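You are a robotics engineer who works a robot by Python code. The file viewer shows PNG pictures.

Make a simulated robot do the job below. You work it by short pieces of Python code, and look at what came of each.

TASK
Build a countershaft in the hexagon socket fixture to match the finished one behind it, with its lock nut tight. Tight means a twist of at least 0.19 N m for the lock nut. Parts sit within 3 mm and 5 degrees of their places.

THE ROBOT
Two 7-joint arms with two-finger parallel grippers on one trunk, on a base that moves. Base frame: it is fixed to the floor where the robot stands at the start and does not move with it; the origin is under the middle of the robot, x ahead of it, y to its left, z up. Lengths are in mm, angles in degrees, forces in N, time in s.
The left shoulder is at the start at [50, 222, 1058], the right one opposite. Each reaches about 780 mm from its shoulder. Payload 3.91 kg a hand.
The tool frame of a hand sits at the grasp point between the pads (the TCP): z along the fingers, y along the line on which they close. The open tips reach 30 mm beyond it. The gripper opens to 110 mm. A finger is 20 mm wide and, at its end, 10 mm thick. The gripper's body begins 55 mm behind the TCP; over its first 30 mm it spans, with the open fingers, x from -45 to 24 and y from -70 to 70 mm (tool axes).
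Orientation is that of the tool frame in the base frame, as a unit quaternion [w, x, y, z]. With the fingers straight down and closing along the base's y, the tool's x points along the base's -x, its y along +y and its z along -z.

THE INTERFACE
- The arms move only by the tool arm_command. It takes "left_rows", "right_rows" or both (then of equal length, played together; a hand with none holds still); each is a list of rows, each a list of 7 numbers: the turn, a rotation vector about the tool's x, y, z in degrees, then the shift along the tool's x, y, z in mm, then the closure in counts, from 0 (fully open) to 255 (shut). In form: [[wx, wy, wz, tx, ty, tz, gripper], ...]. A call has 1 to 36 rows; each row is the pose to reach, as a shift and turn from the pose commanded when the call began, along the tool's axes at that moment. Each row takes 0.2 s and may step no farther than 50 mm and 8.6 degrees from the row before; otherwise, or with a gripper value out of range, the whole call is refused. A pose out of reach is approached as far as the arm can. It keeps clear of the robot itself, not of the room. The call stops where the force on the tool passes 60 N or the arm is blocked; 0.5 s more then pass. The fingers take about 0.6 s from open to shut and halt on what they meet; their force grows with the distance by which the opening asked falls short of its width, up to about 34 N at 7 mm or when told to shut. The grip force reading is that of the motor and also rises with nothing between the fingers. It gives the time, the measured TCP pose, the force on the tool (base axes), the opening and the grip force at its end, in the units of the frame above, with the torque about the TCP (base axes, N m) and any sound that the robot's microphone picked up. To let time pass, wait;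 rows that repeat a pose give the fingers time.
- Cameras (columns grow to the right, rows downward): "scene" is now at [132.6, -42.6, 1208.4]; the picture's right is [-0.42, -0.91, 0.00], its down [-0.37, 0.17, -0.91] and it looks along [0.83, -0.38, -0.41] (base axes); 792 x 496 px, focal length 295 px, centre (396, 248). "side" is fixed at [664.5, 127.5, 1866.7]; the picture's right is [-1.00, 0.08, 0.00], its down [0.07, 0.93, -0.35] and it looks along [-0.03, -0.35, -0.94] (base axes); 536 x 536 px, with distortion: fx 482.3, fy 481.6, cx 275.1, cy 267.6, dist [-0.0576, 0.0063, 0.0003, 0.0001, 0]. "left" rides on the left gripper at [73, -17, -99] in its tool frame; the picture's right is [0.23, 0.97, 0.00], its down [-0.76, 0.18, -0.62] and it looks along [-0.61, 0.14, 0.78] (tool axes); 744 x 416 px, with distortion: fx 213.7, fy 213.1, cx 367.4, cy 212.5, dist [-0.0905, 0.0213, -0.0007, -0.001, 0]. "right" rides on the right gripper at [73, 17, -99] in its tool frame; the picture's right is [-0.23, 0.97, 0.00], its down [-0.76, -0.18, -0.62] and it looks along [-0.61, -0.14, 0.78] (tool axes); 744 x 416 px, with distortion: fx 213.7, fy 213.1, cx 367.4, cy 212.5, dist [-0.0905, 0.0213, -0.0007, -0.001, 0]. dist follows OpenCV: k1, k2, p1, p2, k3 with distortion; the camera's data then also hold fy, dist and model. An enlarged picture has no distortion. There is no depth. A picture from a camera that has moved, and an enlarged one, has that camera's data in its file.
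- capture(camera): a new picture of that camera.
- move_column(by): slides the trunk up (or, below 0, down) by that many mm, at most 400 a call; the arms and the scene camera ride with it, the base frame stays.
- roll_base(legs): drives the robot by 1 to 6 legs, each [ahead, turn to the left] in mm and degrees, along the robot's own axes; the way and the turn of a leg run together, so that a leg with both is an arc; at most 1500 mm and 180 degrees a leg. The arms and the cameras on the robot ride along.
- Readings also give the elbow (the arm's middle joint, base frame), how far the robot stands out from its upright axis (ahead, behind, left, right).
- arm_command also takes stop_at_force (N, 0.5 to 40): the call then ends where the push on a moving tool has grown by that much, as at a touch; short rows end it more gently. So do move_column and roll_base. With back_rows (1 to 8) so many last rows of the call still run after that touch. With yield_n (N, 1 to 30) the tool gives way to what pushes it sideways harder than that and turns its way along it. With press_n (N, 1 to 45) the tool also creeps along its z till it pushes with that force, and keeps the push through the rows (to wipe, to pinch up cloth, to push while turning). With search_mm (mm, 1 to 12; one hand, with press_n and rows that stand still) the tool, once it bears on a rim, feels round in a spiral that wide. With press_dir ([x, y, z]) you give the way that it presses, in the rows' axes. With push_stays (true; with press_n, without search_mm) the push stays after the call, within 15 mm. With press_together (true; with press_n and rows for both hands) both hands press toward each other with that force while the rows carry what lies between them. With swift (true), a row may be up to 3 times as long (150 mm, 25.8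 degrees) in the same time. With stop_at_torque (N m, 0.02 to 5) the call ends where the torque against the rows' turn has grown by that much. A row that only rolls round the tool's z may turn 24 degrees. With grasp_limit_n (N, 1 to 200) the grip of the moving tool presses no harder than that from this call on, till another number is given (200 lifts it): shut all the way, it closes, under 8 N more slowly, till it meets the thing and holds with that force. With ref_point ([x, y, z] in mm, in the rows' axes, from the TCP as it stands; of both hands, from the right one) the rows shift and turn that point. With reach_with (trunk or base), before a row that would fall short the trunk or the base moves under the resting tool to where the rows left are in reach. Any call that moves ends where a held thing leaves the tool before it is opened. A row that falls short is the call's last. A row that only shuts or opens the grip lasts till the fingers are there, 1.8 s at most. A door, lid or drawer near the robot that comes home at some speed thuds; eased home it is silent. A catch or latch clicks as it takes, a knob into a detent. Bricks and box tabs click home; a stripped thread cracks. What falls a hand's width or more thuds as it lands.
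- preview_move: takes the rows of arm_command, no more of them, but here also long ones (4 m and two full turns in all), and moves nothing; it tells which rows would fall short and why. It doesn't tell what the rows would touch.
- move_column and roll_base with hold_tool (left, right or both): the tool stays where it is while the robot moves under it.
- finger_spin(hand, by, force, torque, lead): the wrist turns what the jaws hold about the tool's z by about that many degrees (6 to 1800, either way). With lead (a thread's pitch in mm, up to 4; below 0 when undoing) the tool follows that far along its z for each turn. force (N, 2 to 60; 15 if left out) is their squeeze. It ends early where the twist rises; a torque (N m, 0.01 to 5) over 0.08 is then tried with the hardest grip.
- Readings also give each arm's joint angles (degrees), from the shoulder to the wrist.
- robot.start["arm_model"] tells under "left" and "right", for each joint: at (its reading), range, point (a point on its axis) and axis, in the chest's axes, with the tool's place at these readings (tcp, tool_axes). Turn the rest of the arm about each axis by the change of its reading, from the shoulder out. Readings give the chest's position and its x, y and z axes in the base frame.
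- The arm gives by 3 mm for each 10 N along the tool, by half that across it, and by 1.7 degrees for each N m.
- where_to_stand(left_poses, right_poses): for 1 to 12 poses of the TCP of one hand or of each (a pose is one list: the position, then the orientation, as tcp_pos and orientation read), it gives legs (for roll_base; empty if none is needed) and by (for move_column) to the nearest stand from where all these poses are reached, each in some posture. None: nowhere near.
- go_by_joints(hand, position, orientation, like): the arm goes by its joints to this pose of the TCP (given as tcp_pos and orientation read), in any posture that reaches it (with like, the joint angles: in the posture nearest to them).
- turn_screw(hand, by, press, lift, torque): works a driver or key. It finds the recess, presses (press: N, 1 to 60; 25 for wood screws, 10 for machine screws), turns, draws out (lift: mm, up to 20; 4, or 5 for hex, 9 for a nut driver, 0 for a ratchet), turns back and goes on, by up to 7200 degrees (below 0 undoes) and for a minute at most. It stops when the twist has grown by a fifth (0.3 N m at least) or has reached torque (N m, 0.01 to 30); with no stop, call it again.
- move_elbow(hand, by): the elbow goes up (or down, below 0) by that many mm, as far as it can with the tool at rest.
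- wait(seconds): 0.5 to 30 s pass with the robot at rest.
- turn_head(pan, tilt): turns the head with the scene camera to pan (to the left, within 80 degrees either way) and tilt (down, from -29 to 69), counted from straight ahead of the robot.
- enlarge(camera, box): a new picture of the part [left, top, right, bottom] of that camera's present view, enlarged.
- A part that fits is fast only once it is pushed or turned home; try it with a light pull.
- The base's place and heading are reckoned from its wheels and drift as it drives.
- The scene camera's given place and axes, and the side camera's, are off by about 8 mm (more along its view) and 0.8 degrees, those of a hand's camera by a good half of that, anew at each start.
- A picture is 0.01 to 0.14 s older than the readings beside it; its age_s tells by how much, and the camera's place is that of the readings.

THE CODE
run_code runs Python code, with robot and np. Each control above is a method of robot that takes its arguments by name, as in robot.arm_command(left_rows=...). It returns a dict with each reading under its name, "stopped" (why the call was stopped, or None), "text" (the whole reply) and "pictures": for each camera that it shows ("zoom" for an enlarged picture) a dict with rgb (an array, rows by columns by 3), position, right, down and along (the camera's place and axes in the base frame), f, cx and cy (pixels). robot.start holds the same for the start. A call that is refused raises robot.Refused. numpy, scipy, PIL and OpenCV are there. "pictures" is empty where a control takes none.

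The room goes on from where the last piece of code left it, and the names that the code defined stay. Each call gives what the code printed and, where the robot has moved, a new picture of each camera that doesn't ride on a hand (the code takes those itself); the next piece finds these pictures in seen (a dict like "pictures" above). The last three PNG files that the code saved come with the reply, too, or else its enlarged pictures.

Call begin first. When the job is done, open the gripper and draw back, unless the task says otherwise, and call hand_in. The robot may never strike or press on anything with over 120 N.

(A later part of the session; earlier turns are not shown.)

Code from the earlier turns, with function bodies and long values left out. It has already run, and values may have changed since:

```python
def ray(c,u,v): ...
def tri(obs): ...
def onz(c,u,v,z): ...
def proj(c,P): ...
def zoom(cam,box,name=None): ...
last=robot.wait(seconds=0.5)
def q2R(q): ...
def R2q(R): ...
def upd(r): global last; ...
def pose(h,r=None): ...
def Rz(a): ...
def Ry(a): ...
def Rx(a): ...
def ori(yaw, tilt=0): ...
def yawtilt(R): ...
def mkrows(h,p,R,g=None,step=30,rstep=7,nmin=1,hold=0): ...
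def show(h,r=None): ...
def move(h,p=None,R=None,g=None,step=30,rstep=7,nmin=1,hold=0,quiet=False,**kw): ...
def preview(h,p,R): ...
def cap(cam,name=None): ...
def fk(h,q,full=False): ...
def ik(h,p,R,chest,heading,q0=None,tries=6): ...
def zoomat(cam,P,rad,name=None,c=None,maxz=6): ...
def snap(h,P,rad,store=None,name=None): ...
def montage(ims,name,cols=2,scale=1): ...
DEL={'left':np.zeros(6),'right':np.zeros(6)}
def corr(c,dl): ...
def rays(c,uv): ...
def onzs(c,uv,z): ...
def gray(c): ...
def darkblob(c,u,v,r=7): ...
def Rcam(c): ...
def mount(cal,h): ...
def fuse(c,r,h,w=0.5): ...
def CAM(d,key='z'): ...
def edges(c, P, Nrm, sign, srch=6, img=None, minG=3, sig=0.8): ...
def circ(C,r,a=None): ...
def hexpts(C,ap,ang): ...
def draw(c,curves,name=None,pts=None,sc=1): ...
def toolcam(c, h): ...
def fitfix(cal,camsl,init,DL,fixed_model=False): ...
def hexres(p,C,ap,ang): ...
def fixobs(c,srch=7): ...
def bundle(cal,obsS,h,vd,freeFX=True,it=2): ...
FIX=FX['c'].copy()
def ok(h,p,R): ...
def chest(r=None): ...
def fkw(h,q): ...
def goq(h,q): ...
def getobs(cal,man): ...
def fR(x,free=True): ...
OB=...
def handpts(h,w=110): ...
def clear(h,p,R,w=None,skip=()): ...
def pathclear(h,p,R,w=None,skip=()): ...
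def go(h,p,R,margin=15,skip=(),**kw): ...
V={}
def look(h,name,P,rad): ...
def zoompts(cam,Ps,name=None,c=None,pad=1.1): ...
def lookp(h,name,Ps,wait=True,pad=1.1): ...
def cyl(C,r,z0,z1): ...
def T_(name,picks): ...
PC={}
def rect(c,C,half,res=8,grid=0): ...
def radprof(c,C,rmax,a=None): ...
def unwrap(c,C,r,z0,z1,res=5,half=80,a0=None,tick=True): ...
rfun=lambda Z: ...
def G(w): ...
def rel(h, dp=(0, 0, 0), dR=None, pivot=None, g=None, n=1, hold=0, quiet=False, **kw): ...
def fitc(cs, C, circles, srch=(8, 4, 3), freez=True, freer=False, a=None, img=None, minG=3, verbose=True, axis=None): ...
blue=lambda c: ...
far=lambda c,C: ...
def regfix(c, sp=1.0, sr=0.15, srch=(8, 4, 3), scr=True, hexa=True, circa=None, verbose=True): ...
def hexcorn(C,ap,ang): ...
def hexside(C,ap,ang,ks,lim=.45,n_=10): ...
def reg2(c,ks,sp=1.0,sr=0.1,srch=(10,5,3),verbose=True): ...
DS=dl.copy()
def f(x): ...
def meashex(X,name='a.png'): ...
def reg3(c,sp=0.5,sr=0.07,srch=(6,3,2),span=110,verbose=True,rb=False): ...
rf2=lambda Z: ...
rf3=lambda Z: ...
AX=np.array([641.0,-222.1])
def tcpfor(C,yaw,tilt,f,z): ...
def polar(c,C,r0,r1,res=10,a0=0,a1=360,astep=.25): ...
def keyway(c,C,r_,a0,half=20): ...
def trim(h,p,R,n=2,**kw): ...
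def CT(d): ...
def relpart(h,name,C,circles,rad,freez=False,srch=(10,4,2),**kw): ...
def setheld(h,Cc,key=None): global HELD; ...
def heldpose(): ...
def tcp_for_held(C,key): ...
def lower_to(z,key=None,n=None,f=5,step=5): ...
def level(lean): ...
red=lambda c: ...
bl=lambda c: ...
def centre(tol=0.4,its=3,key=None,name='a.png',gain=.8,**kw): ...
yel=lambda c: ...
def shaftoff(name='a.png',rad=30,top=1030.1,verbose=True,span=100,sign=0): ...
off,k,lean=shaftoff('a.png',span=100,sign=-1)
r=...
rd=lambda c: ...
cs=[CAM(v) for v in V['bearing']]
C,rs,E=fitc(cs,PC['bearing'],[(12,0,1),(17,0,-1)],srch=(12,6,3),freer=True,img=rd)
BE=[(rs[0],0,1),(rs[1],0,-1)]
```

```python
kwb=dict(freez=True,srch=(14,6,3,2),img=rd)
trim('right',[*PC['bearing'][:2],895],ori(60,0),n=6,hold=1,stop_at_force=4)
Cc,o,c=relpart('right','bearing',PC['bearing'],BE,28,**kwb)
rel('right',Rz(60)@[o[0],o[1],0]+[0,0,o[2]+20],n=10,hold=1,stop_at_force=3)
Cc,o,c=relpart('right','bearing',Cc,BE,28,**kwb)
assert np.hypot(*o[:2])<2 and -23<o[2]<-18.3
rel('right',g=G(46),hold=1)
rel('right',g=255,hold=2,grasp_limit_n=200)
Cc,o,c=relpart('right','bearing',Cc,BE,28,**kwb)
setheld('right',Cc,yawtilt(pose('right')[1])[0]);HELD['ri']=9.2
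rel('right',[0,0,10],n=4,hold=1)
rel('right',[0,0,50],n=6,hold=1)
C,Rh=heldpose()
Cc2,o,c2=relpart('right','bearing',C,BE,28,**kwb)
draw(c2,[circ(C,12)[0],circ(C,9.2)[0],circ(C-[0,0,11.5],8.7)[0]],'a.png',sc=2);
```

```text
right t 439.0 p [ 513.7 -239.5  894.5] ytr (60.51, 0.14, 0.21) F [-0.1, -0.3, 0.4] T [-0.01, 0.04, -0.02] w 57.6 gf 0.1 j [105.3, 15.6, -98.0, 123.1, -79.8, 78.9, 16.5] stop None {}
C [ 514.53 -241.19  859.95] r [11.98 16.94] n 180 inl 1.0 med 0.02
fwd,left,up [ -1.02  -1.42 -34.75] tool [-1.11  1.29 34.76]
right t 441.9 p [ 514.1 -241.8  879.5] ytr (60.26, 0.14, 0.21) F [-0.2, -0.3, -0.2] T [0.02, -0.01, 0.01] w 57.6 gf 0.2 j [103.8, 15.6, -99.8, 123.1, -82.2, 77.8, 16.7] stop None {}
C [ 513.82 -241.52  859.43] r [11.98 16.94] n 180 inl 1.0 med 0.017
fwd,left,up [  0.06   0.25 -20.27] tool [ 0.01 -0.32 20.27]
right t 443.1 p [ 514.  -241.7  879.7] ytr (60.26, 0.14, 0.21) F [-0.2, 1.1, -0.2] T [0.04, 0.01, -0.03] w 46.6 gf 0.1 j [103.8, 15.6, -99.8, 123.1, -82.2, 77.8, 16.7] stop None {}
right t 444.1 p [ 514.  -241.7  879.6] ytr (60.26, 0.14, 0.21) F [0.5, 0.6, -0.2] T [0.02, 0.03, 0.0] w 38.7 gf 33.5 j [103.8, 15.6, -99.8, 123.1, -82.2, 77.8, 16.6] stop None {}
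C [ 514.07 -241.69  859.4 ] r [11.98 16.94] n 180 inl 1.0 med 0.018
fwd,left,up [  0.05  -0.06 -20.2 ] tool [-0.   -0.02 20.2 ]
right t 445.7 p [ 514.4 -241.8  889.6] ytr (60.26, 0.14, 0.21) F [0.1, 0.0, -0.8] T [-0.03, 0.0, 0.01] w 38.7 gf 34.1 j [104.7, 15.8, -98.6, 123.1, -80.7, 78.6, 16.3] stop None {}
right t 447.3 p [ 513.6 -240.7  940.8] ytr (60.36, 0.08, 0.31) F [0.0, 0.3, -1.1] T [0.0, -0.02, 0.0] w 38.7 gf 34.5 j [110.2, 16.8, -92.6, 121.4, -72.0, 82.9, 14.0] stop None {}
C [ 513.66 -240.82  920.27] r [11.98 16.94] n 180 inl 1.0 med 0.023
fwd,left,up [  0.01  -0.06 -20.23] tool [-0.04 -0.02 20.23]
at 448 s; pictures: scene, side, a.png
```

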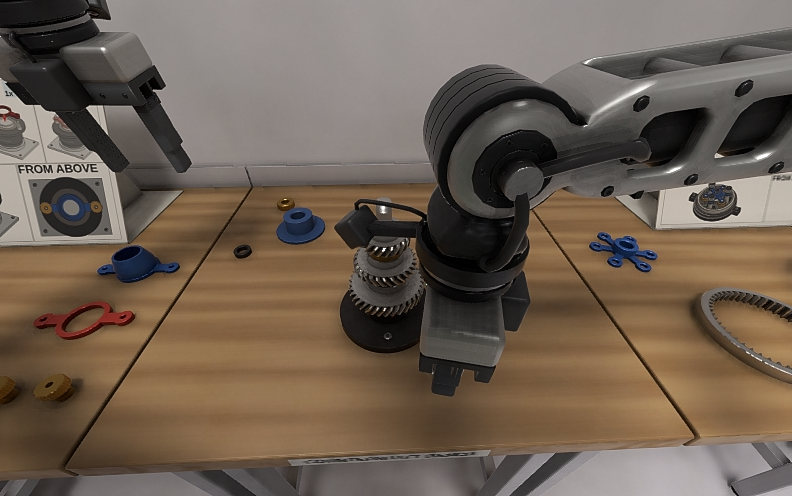

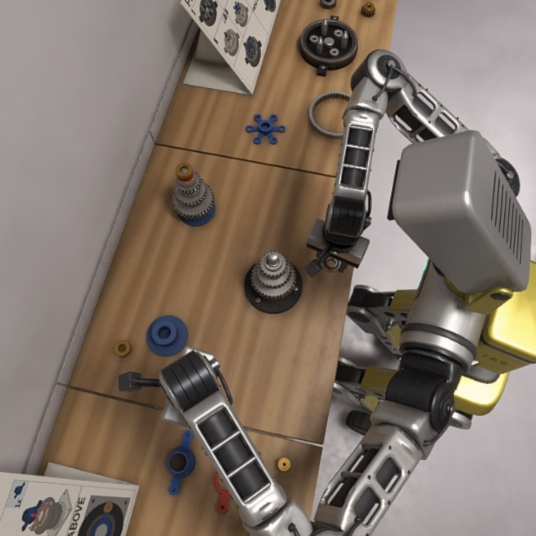

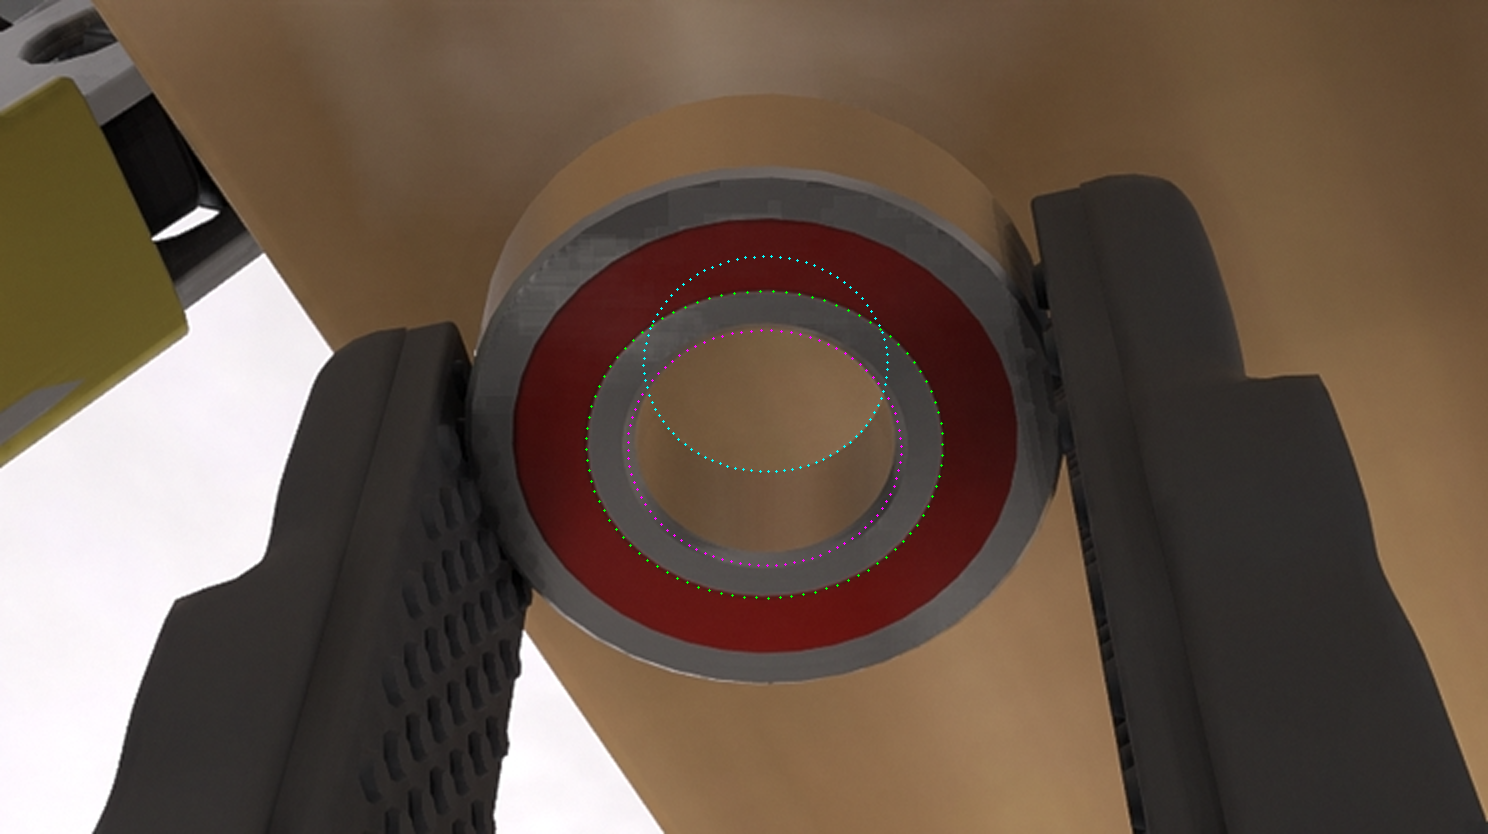

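```python
go('right',[525,-255,1090],ori(58,0),step=20)
p,R=tcp_for_held([*AX,1066],15);go('right',p,R,step=12)
upd(robot.wait(seconds=0.5))
p,R=tcp_for_held([*AX,1046.5],15);trim('right',p,R,n=8,hold=2,stop_at_force=3)
off,k,lean=shaftoff('a.png',rad=22,span=60,sign=0)
zs=zoompts('scene',cyl(AX,30,1000,1055),'b.png')
```

```text
right t 449.9 p [ 525.8 -257.4 1090. ] ytr (57.8, 0.27, -0.25) F [0.0, -0.5, -0.6] T [-0.02, 0.03, 0.0] w 38.7 gf 34.6 j [122.3, 18.3, -80.2, 104.7, -54.4, 99.7, 5.9] stop None {}
right t 452.6 p [ 641.7 -220.8 1085. ] ytr (15.29, 0.15, 0.6) F [0.3, 0.7, -0.8] T [-0.02, 0.03, -0.03] w 38.7 gf 34.3 j [123.9, -0.6, -91.3, 74.4, -57.3, 97.3, 32.8] stop None {}
right t 455.2 p [ 641.4 -220.6 1066.4] ytr (14.82, -0.27, 0.31) F [-0.3, -0.5, -0.2] T [-0.04, 0.0, 0.03] w 38.7 gf 33.8 j [122.3, -0.3, -92.3, 76.3, -58.1, 95.5, 34.0] stop None {}
C [ 640.43 -221.31 1030.1 ] r [8.] n 35 inl 1.0 med 0.034
off [0.94 0.5 ] z 1046.4 key 14.71 lean deg [0.26 0.18] F [-0.1, 0.2, -1.2] T [-0.01, 0.02, 0.02]
at 456 s; pictures: scene, side, a.png, b.png
```

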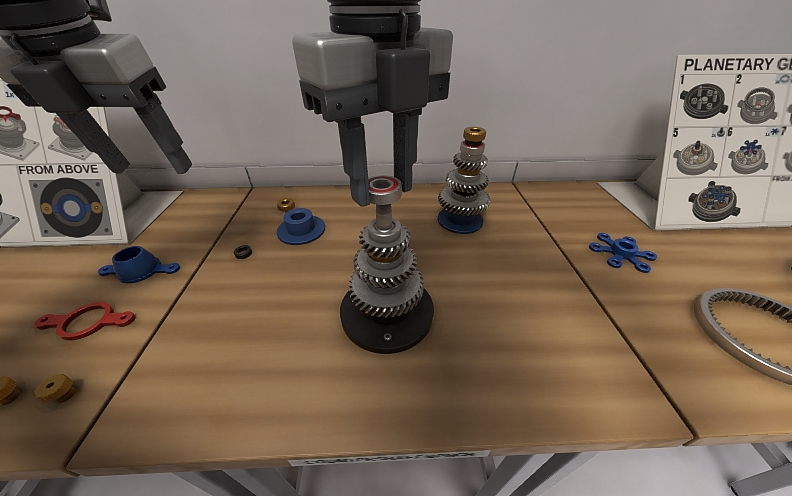

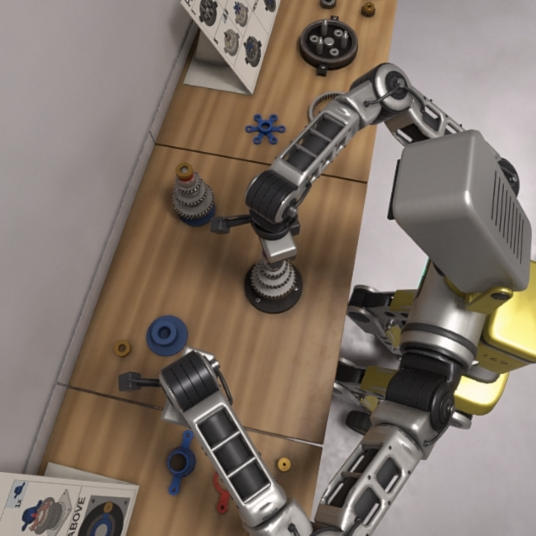

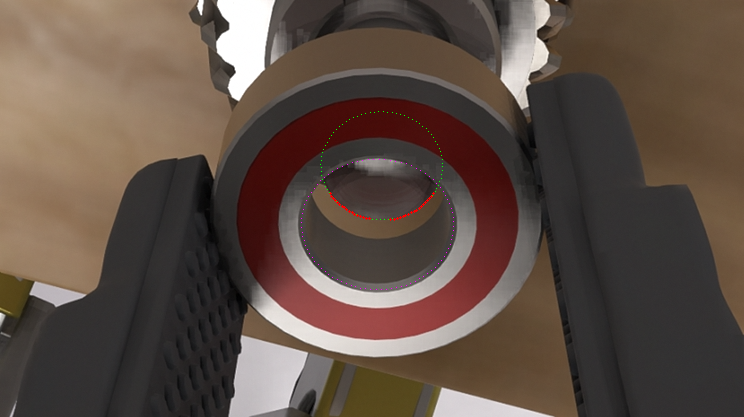

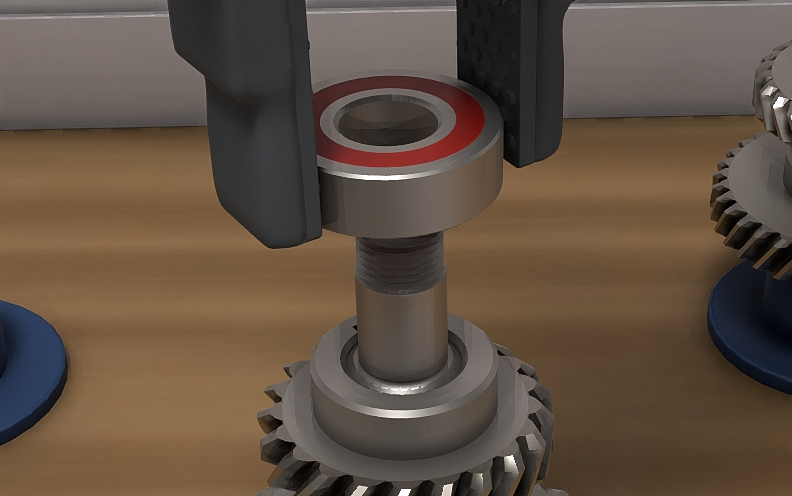

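```python
r=rel('right',[-0.8,-0.8,-2.8],n=3,hold=1,stop_at_force=3)
off,k,lean=shaftoff('a.png',rad=22,span=60,sign=0)
def sceneoff(circles,img=None,name='b.png',zref=999.5,rref=17.1):
    # held part vs small gear hub, in the head camera (side offset is the reliable one)
    C,Rh=heldpose();zs=zoompts('scene',cyl(AX,30,992,1055));c=corr(corr(zs,DEL['scene']),DS)
    a0=np.degrees(np.arctan2(*(c['position'][:2]-AX)[::-1]))
    A_,_,_=fitc([c],[*AX,zref],[(rref,0,0,a0+np.arange(-120,121,3))],srch=(8,4,2),freez=False,verbose=False)
    B_,_,_=fitc([c],C,circles,srch=(10,5,2),freez=False,img=img,verbose=False)
    o=(B_-A_)[:2];u=np.array([np.cos(np.radians(a0)),np.sin(np.radians(a0))]);v=np.array([u[1],-u[0]])
    print('scene off',o,'side',round(o@v,2),'dir',v)
    draw(c,[circ(A_,rref)[0],circ(B_,circles[0][0])[0]],name);return o
o=sceneoff(BE,rd)
```

```text
right t 456.7 p [ 640.9 -220.5 1064.5] ytr (14.71, -0.16, 0.33) F [-0.6, 0.0, -0.8] T [-0.03, -0.03, 0.01] w 38.7 gf 34.2 j [122.1, 0.1, -92.4, 77.1, -58.2, 95.2, 34.3] stop None {}
C [ 640.91 -220.38 1030.1 ] r [8.] n 41 inl 1.0 med 0.023
off [-0.04 -0.12] z 1044.4 key 14.71 lean deg [0.26 0.18] F [-0.7, 0.1, -0.6] T [0.01, 0.02, 0.02]
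scene off [-1.66  1.95] side 1.4 dir [0.28 0.96]
at 457 s; pictures: scene, side, a.png, b.png
```

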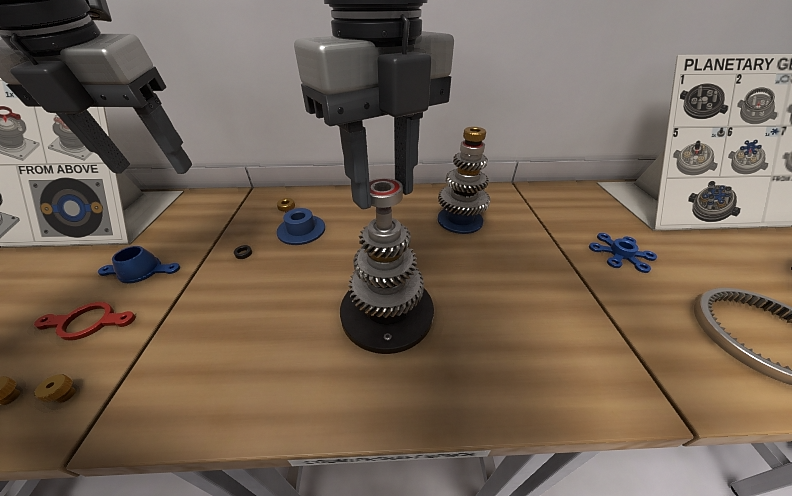

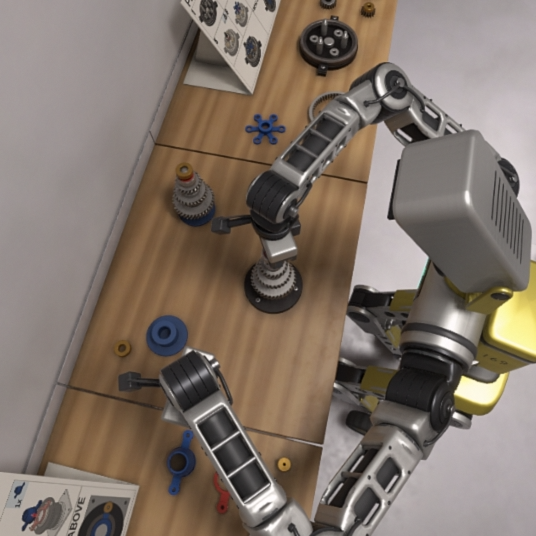

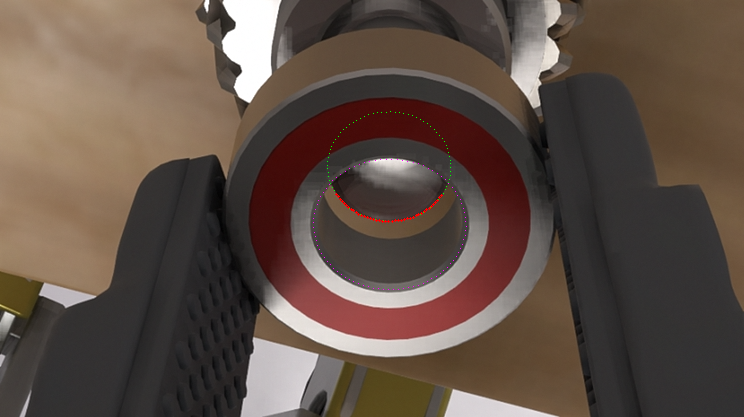

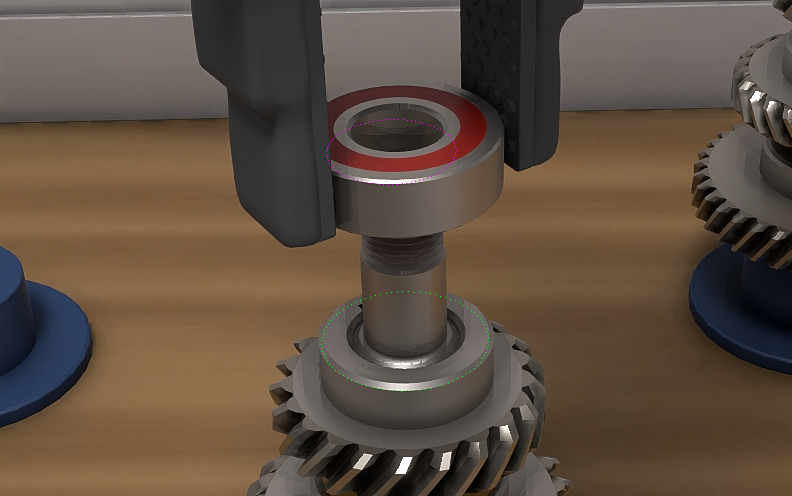

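```python
r=rel('right',[0,0,-9],n=9,hold=1,stop_at_force=4)
if not r['stopped']:
    r=rel('right',[0,0,-29],n=24,hold=1,stop_at_force=7)
print(heldpose()[0])
zs=zoompts('scene',cyl(AX,30,985,1045),'b.png')
```

```text
right t 459.4 p [ 639.7 -222.8 1054.5] ytr (14.82, 0.03, -0.23) F [0.0, 0.9, -0.8] T [0.01, -0.01, 0.02] w 38.7 gf 33.9 j [121.2, 0.8, -92.8, 78.9, -58.8, 93.6, 34.9] stop None {}
right t 464.8 p [ 640.9 -221.4 1030.7] ytr (14.82, 0.03, -0.23) F [-3.1, 0.8, 0.4] T [-0.01, 0.02, 0.05] w 38.7 gf 34.0 j [120.4, 1.1, -95.4, 81.5, -59.1, 90.2, 35.5] stop stopped in row 24 (right hand): the force on the tool changed by as much as was asked; the commanded pose now lies on the row's line, as far along as the tool got {}
[ 640.88 -221.3  1010.5 ]
at 465 s; pictures: scene, side, b.png
```

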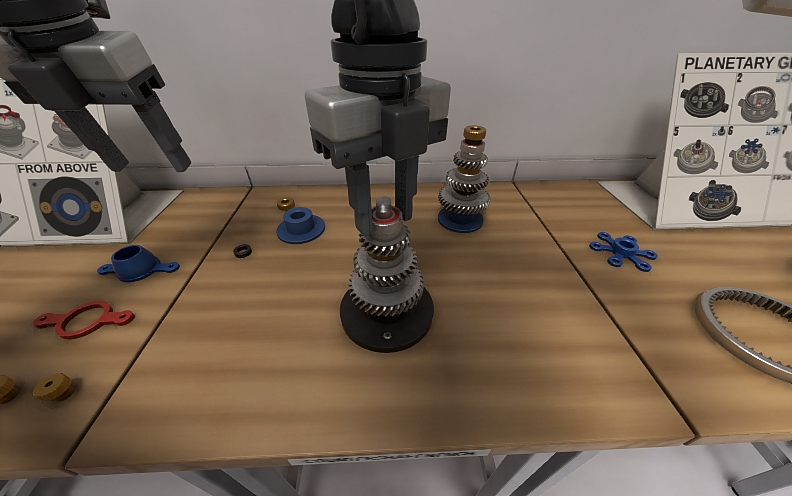

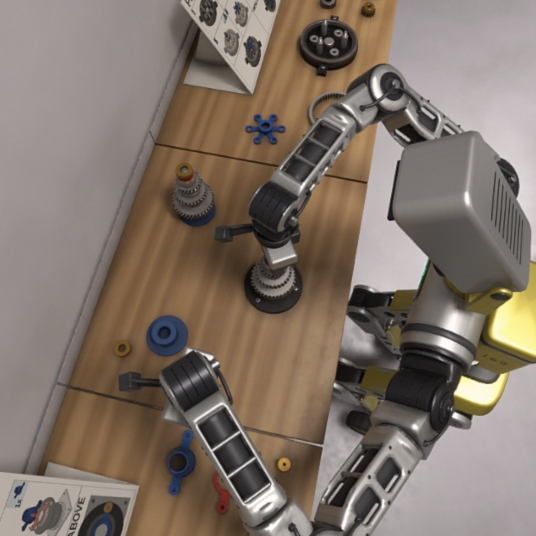

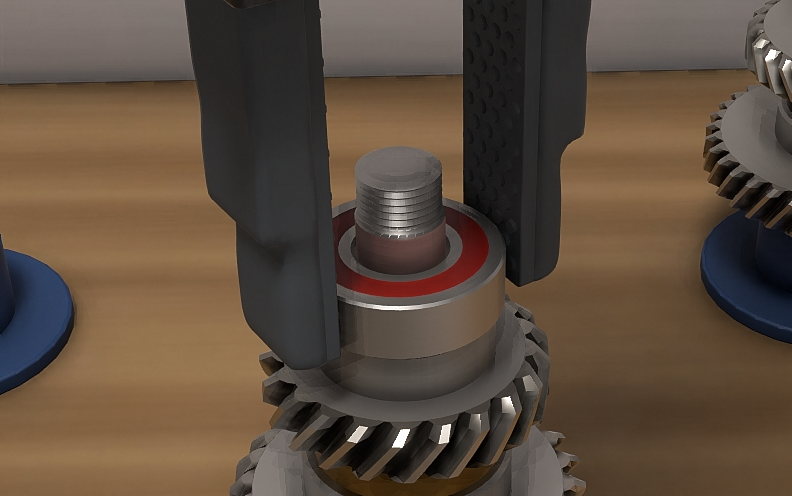

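```python
rel('right',g=G(58),hold=1)
rel('right',[0,0,60],n=6)
OB['stack']=[(FIX[:2],[(899,915,48),(915,937,25),(937,953,38),(953,976,22),(976,989,28),(989,1012,20),(1000,1031,9)])]
go('right',[600,-400,1080],ori(10,10))
go('right',[590,-460,1020],ori(5,20))
go('left',[835,-25,990],ori(0,0),g=G(46))
go('left',[*PC['blk2'][:2],925],ori(0,0),step=15)
d=lookp('left','blk2',cyl(PC['blk2'],22,849,860))
cs=[CAM(v) for v in V['blk2']]
for c in cs: C,rs,E=fitc([c],PC['blk2'],[(9.6,0,1),(13.45,0,-1)],srch=(14,6,3),img=bl)
print(radprof(cs[2],C,18))
draw(cs[2],[circ(C,rs[0])[0],circ(C,rs[1])[0],circ(C-[0,0,8],14)[0]],'a.png',sc=2);
```

```text
right t 465.5 p [ 641.4 -222.7 1030.7] ytr (14.82, -0.1, -0.13) F [-0.1, -0.1, 0.3] T [0.02, 0.02, -0.02] w 57.8 gf 0.0 j [120.4, 1.1, -95.5, 81.3, -59.1, 90.2, 35.4] stop None {}
right t 467.2 p [ 639.5 -222.7 1090.1] ytr (14.93, -0.1, -0.13) F [-0.9, 0.4, -0.8] T [0.02, -0.02, 0.01] w 57.8 gf 0.0 j [124.9, -0.4, -91.6, 73.5, -55.7, 97.8, 32.4] stop None {}
right t 469.1 p [ 600.9 -398.6 1081.7] ytr (9.91, 9.91, -0.18) F [-0.2, 0.4, 0.3] T [-0.01, -0.02, 0.0] w 57.8 gf 0.0 j [123.5, 33.3, -94.1, 96.0, -64.8, 92.1, 25.6] stop None {}
right t 470.2 p [ 589.8 -458.7 1020.4] ytr (5.07, 20.04, 0.31) F [-0.1, 0.0, -0.7] T [-0.03, -0.02, 0.02] w 57.8 gf 0.0 j [117.6, 49.2, -97.3, 109.4, -77.8, 79.2, 26.9] stop None {}
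left t 471.5 p [833.8 -25.8 989.6] ytr (0.0, 0.0, -0.11) F [-0.2, 0.1, 0.1] T [-0.01, 0.0, 0.0] w 46.1 gf 0.0 j [127.4, 56.9, -119.5, 91.4, -70.6, 92.6, 58.5] stop None {}
left t 473.0 p [843.2 -26.9 924.5] ytr (-0.11, -0.0, -0.23) F [0.6, -0.3, 0.7] T [0.01, 0.01, -0.02] w 46.1 gf 0.0 j [121.0, 57.5, -122.7, 92.4, -74.2, 83.9, 58.0] stop None {}
C [840.9  -26.02 859.7 ] r [ 9.6  13.45] n 170 inl 0.97 med 0.103
C [841.37 -25.59 858.98] r [ 9.6  13.45] n 169 inl 0.98 med 0.107
C [841.27 -26.08 858.6 ] r [ 9.6  13.45] n 180 inl 1.0 med 0.08
[(np.float64(2.5), -14), (np.float64(2.65), -12), (np.float64(2.8), -12), (np.float64(8.8), -14), (np.float64(9.5), 210), (np.float64(13.5), -191), (np.float64(13.85), 190)]
at 473 s; pictures: scene, side, a.png
```

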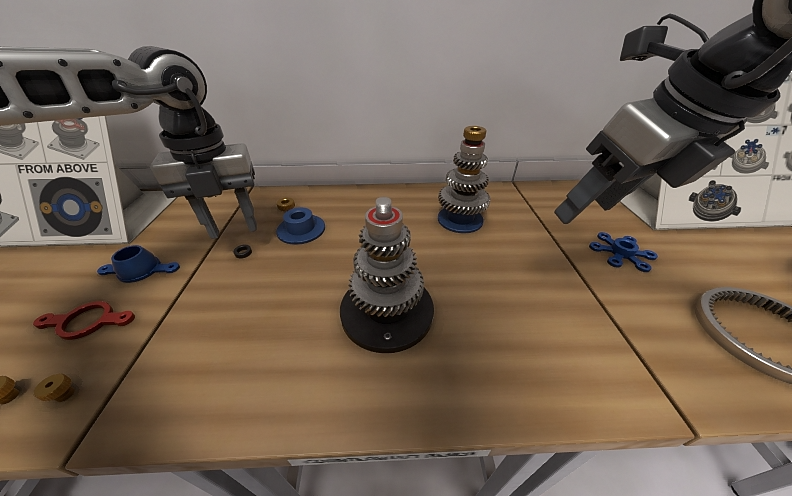

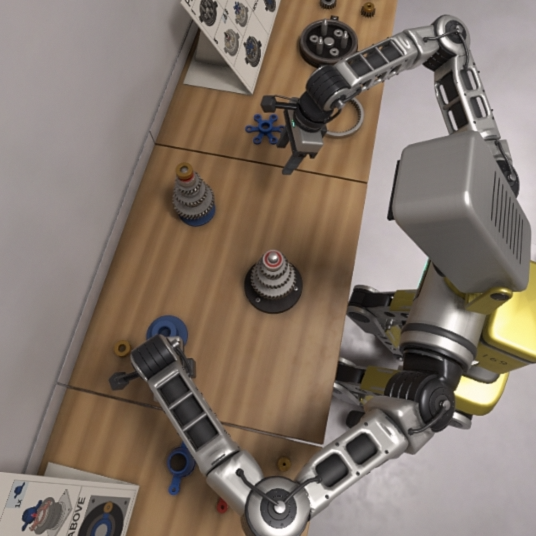

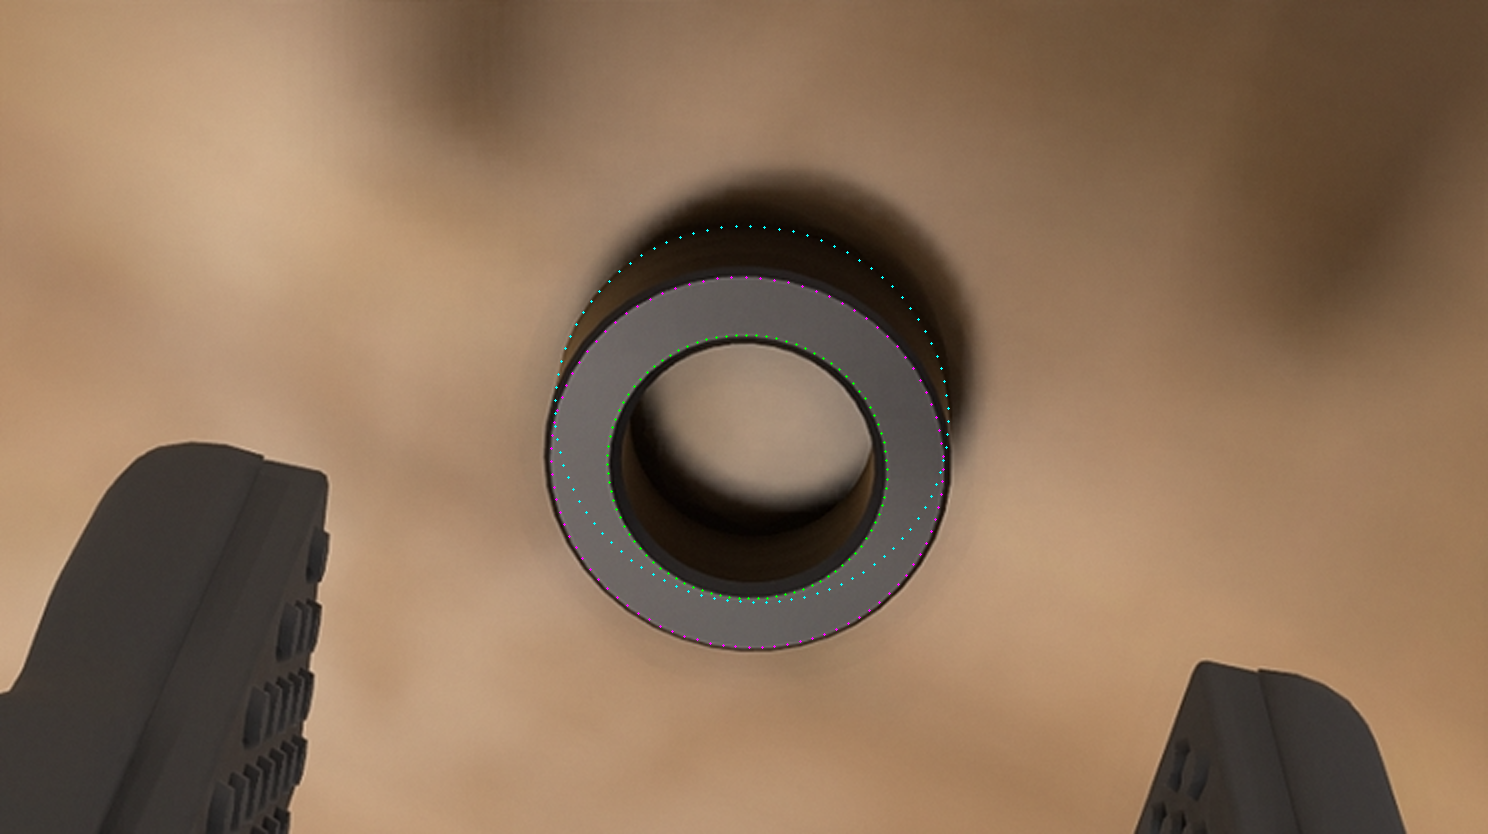

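```python
B2=[(9.5,0,1),(13.5,0,-1)];kw2=dict(freez=True,srch=(14,6,3,2),img=bl)
PC['blk2']=np.array([841.3,-26.0,858.2])
trim('left',[*PC['blk2'][:2],891],ori(0,0),n=6,hold=1,stop_at_force=4)
Cc,o,c=relpart('left','blk2',PC['blk2'],B2,22,**kw2)
r=rel('left',[o[0],o[1],-17],n=17,stop_at_force=3)
Cc,o,c=relpart('left','blk2',Cc,B2,22,**kw2);zt_=o[2]
for k in range(3):
    rel('left',[o[0]*.5,o[1]*.5,1.0],hold=1)
    Cc,o,c=relpart('left','blk2',Cc,B2,22,**kw2)
    if o[2]<zt_-0.6: break
assert np.hypot(*o[:2])<2
rel('left',g=G(34),hold=1)
rel('left',g=255,hold=2,grasp_limit_n=25)
Cc,o,c=relpart('left','blk2',Cc,B2,22,**kw2)
setheld('left',Cc,yawtilt(pose('left')[1])[0]);HELD['ri']=9.5
rel('left',[0,0,10],n=4,hold=1)
rel('left',[0,0,50],n=6,hold=1)
C,Rh=heldpose()
Cc2,o,c2=relpart('left','blk2',C,B2,22,**kw2)
draw(c2,[circ(C,13.5)[0],circ(C,9.5)[0],circ(C-[0,0,8],8.75)[0]],'a.png',sc=2);
```

```text
left t 475.2 p [840.5 -25.1 892.5] ytr (-0.11, 0.0, 0.11) F [-0.1, 0.8, 0.1] T [-0.01, 0.02, -0.03] w 46.1 gf 0.1 j [117.3, 58.5, -123.4, 93.9, -76.3, 79.6, 58.7] stop None {}
C [840.8  -25.14 859.34] r [ 9.5 13.5] n 172 inl 1.0 med 0.021
fwd,left,up [  0.4   -0.14 -33.16] tool [ 0.4   0.07 33.16]
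left t 478.9 p [840.8 -25.5 880.1] ytr (-0.11, 0.0, 0.11) F [0.5, -0.1, 0.2] T [0.01, -0.03, 0.02] w 46.1 gf 0.0 j [114.9, 58.9, -122.0, 94.0, -77.7, 78.9, 59.0] stop stopped in row 14 (left hand): the force on the tool changed by as much as was asked; the commanded pose now lies on the row's line, as far along as the tool got {}
C [840.98 -25.78 858.86] r [ 9.5 13.5] n 144 inl 1.0 med 0.028
fwd,left,up [  0.18  -0.28 -21.34] tool [ 0.18  0.24 21.34]
left t 479.9 p [841.9 -24.8 880.8] ytr (-0.11, 0.0, 0.11) F [0.8, 1.1, 0.9] T [-0.02, 0.01, 0.0] w 46.1 gf 0.1 j [115.0, 58.9, -122.0, 94.0, -77.7, 79.1, 59.0] stop None {}
C [842.07 -25.12 858.49] r [ 9.5 13.5] n 145 inl 1.0 med 0.028
fwd,left,up [  0.17  -0.32 -22.41] tool [ 0.17  0.27 22.41]
left t 481.2 p [841.9 -24.8 880.9] ytr (0.0, 0.0, 0.23) F [-0.2, -0.2, -0.4] T [0.01, 0.01, -0.02] w 34.5 gf 0.1 j [115.0, 58.9, -122.0, 94.0, -77.7, 79.1, 58.9] stop None {}
left t 482.4 p [841.9 -24.8 880.9] ytr (-0.11, 0.0, 0.23) F [0.4, 0.1, 0.2] T [-0.01, 0.0, 0.02] w 27.0 gf 20.4 j [115.0, 58.9, -122.0, 94.0, -77.7, 79.1, 58.9] stop None {}
C [842.01 -24.86 858.46] r [ 9.5 13.5] n 135 inl 1.0 med 0.03
fwd,left,up [  0.11  -0.06 -22.44] tool [ 0.11 -0.03 22.44]
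left t 484.0 p [841.9 -25.3 892.2] ytr (-0.11, 0.0, 0.23) F [-1.0, 0.1, -0.2] T [0.01, 0.0, 0.0] w 27.0 gf 20.3 j [116.0, 58.9, -121.3, 93.8, -77.1, 80.6, 58.7] stop None {}
left t 485.6 p [840.5 -25.8 941.9] ytr (0.0, -0.11, 0.23) F [0.9, 0.3, -0.4] T [0.0, -0.01, 0.01] w 27.0 gf 20.7 j [120.4, 58.4, -118.3, 92.2, -74.4, 87.5, 58.3] stop None {}
C [840.47 -25.75 919.18] r [ 9.5 13.5] n 138 inl 1.0 med 0.033
fwd,left,up [ -0.03   0.05 -22.62] tool [-0.03 -0.09 22.62]
at 486 s; pictures: scene, side, a.png
```

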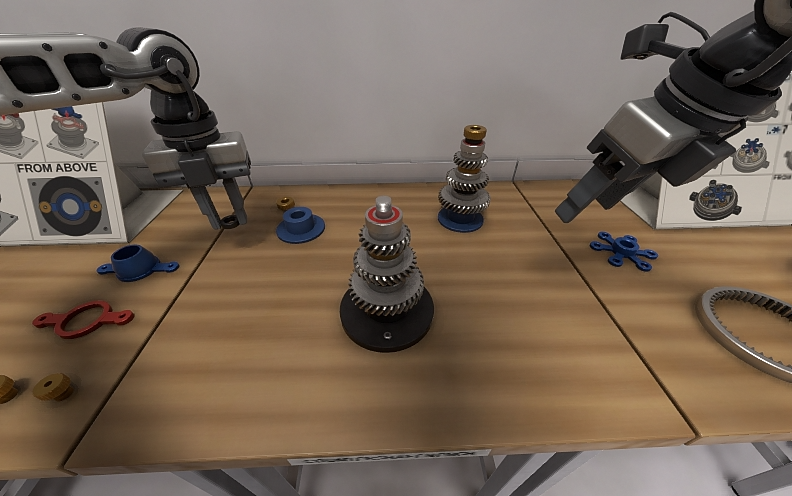

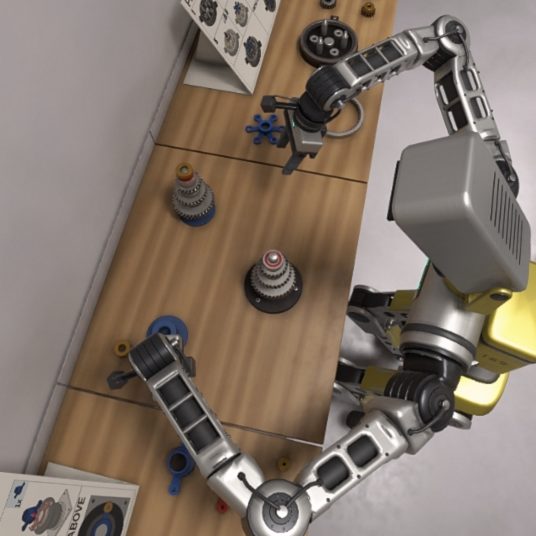

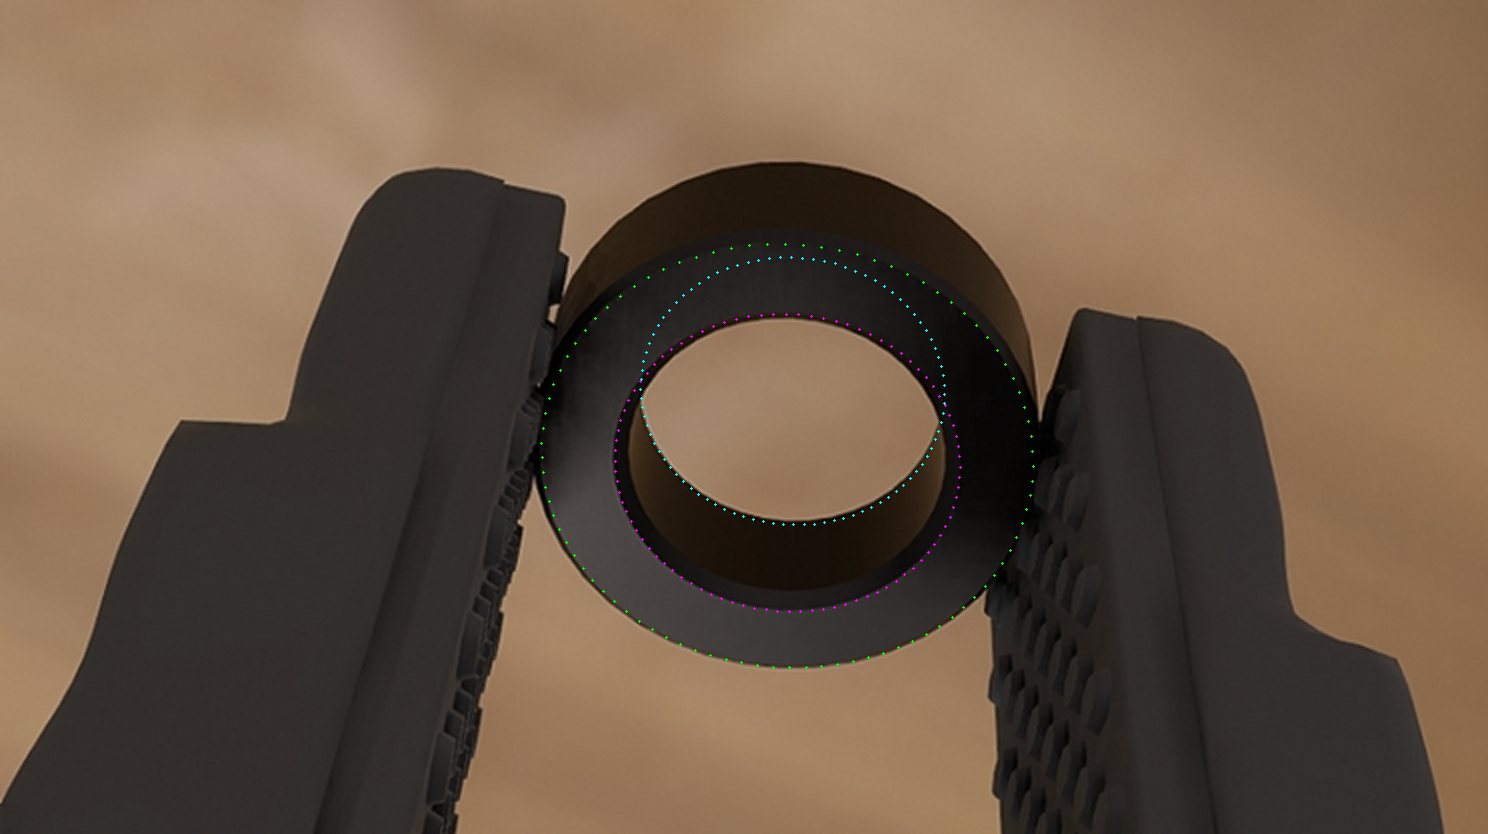

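```python
go('left',[780,-90,1090],ori(-5,0),step=20)
p,R=tcp_for_held([*AX,1062],-10);go('left',p,R,step=12)
upd(robot.wait(seconds=0.5))
p,R=tcp_for_held([*AX,1044],-10);trim('left',p,R,n=8,hold=2,stop_at_force=3)
off,k,lean=shaftoff('a.png',rad=18,span=60,sign=0)
r=rel('left',[-off[0]*.9,-off[1]*.9,1041-heldpose()[0][2]],n=3,hold=1,stop_at_force=3)
off,k,lean=shaftoff('a.png',rad=18,span=60,sign=0)
zs=zoompts('scene',cyl(AX,25,1000,1050),'b.png')
```

```text
left t 488.3 p [ 779.8  -89.2 1086.8] ytr (-4.93, -0.11, 0.0) F [0.2, -0.2, 0.1] T [0.01, 0.0, 0.03] w 27.0 gf 20.6 j [132.4, 46.3, -109.3, 88.5, -61.7, 103.2, 64.3] stop None {}
left t 492.1 p [ 642.8 -222.5 1088. ] ytr (-9.64, 0.02, 0.23) F [0.5, -0.1, -1.1] T [-0.03, 0.04, 0.02] w 27.0 gf 20.3 j [133.8, 25.1, -103.4, 95.6, -50.5, 93.0, 85.7] stop None {}
left t 494.7 p [ 639.8 -222.6 1065.3] ytr (-10.33, 0.15, 0.33) F [-1.2, -0.5, 0.2] T [0.0, 0.0, 0.0] w 27.0 gf 20.2 j [132.2, 25.8, -104.2, 99.0, -52.3, 90.0, 86.8] stop None {}
C [ 641.09 -222.51 1030.1 ] r [8.] n 39 inl 1.0 med 0.014
off [-1.04 -0.21] z 1042.9 key -10.33 lean deg [-0.12  0.13] F [-0.3, 0.6, 0.2] T [0.02, -0.03, 0.0]
left t 496.2 p [ 640.5 -221.9 1063.6] ytr (-10.33, 0.15, 0.33) F [-0.5, 0.6, -0.6] T [0.0, -0.02, 0.02] w 27.0 gf 21.0 j [132.0, 25.8, -104.3, 99.0, -52.4, 89.9, 86.7] stop None {}
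C [ 640.83 -221.4  1030.1 ] r [8.] n 39 inl 1.0 med 0.018
off [-0.29 -0.62] z 1041.2 key -10.33 lean deg [-0.12  0.13] F [0.6, 0.1, -0.6] T [-0.07, -0.01, 0.0]
at 497 s; pictures: scene, side, a.png, b.png
```

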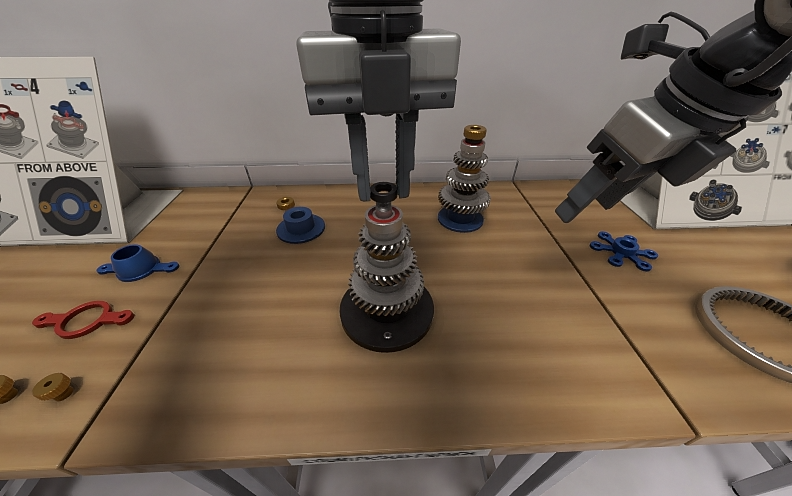

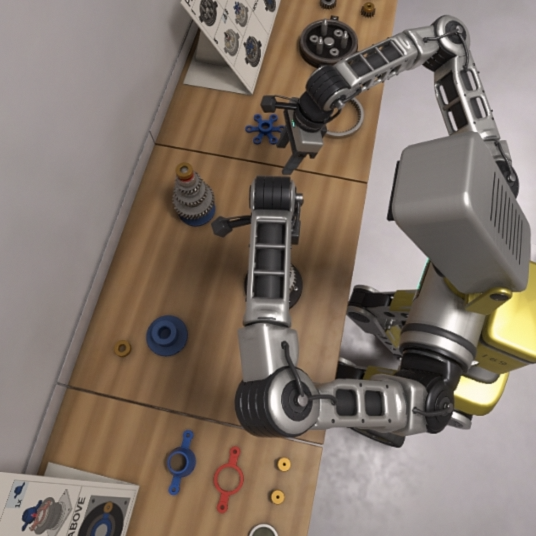

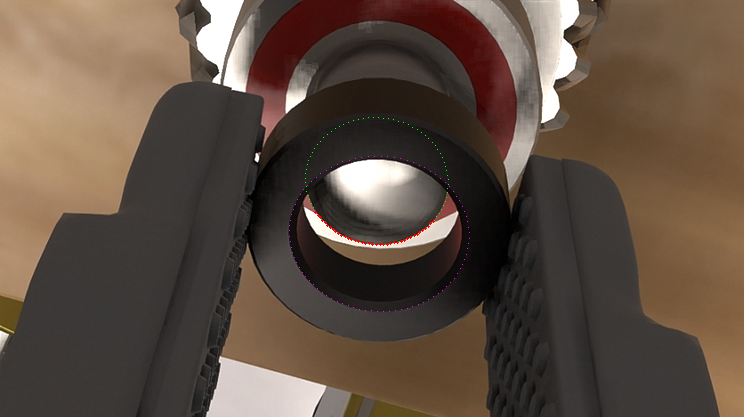

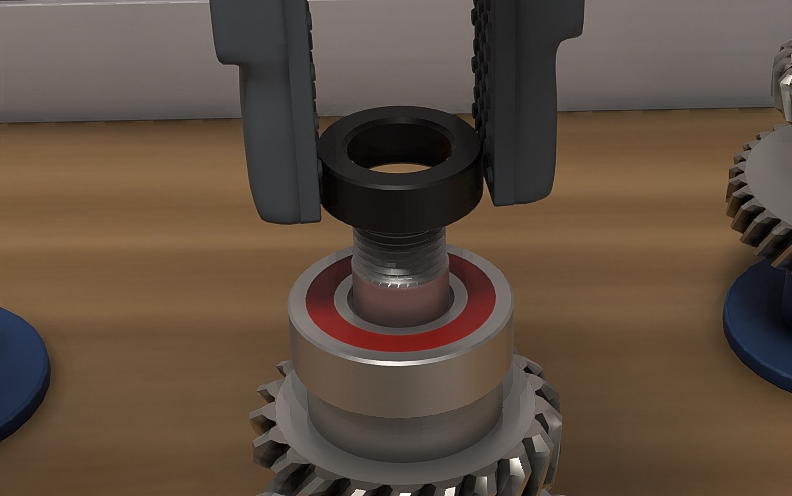

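```python
r=rel('left',[0.25,0.55,-2],n=2,hold=1,stop_at_force=4)
r=rel('left',[0,0,-25],n=22,hold=1,stop_at_force=6)
print(heldpose()[0])
zs=zoompts('scene',cyl(AX,25,1000,1050),'b.png')
```

```text
left t 497.5 p [ 642.  -221.2 1062.9] ytr (-10.33, 0.15, 0.33) F [1.0, -0.4, 0.2] T [-0.02, -0.01, 0.01] w 27.0 gf 20.3 j [131.9, 26.0, -104.4, 99.4, -52.6, 89.7, 86.8] stop None {}
left t 502.0 p [ 640.7 -222.3 1043.4] ytr (-10.33, 0.15, 0.33) F [-0.6, 0.9, 1.2] T [0.01, 0.04, 0.01] w 27.0 gf 20.3 j [130.4, 26.4, -105.3, 101.7, -54.3, 87.3, 87.9] stop stopped in row 20 (left hand): the force on the tool changed by as much as was asked; the commanded pose now lies on the row's line, as far along as the tool got {}
[ 640.85 -222.42 1020.96]
at 502 s; pictures: scene, side, b.png
```

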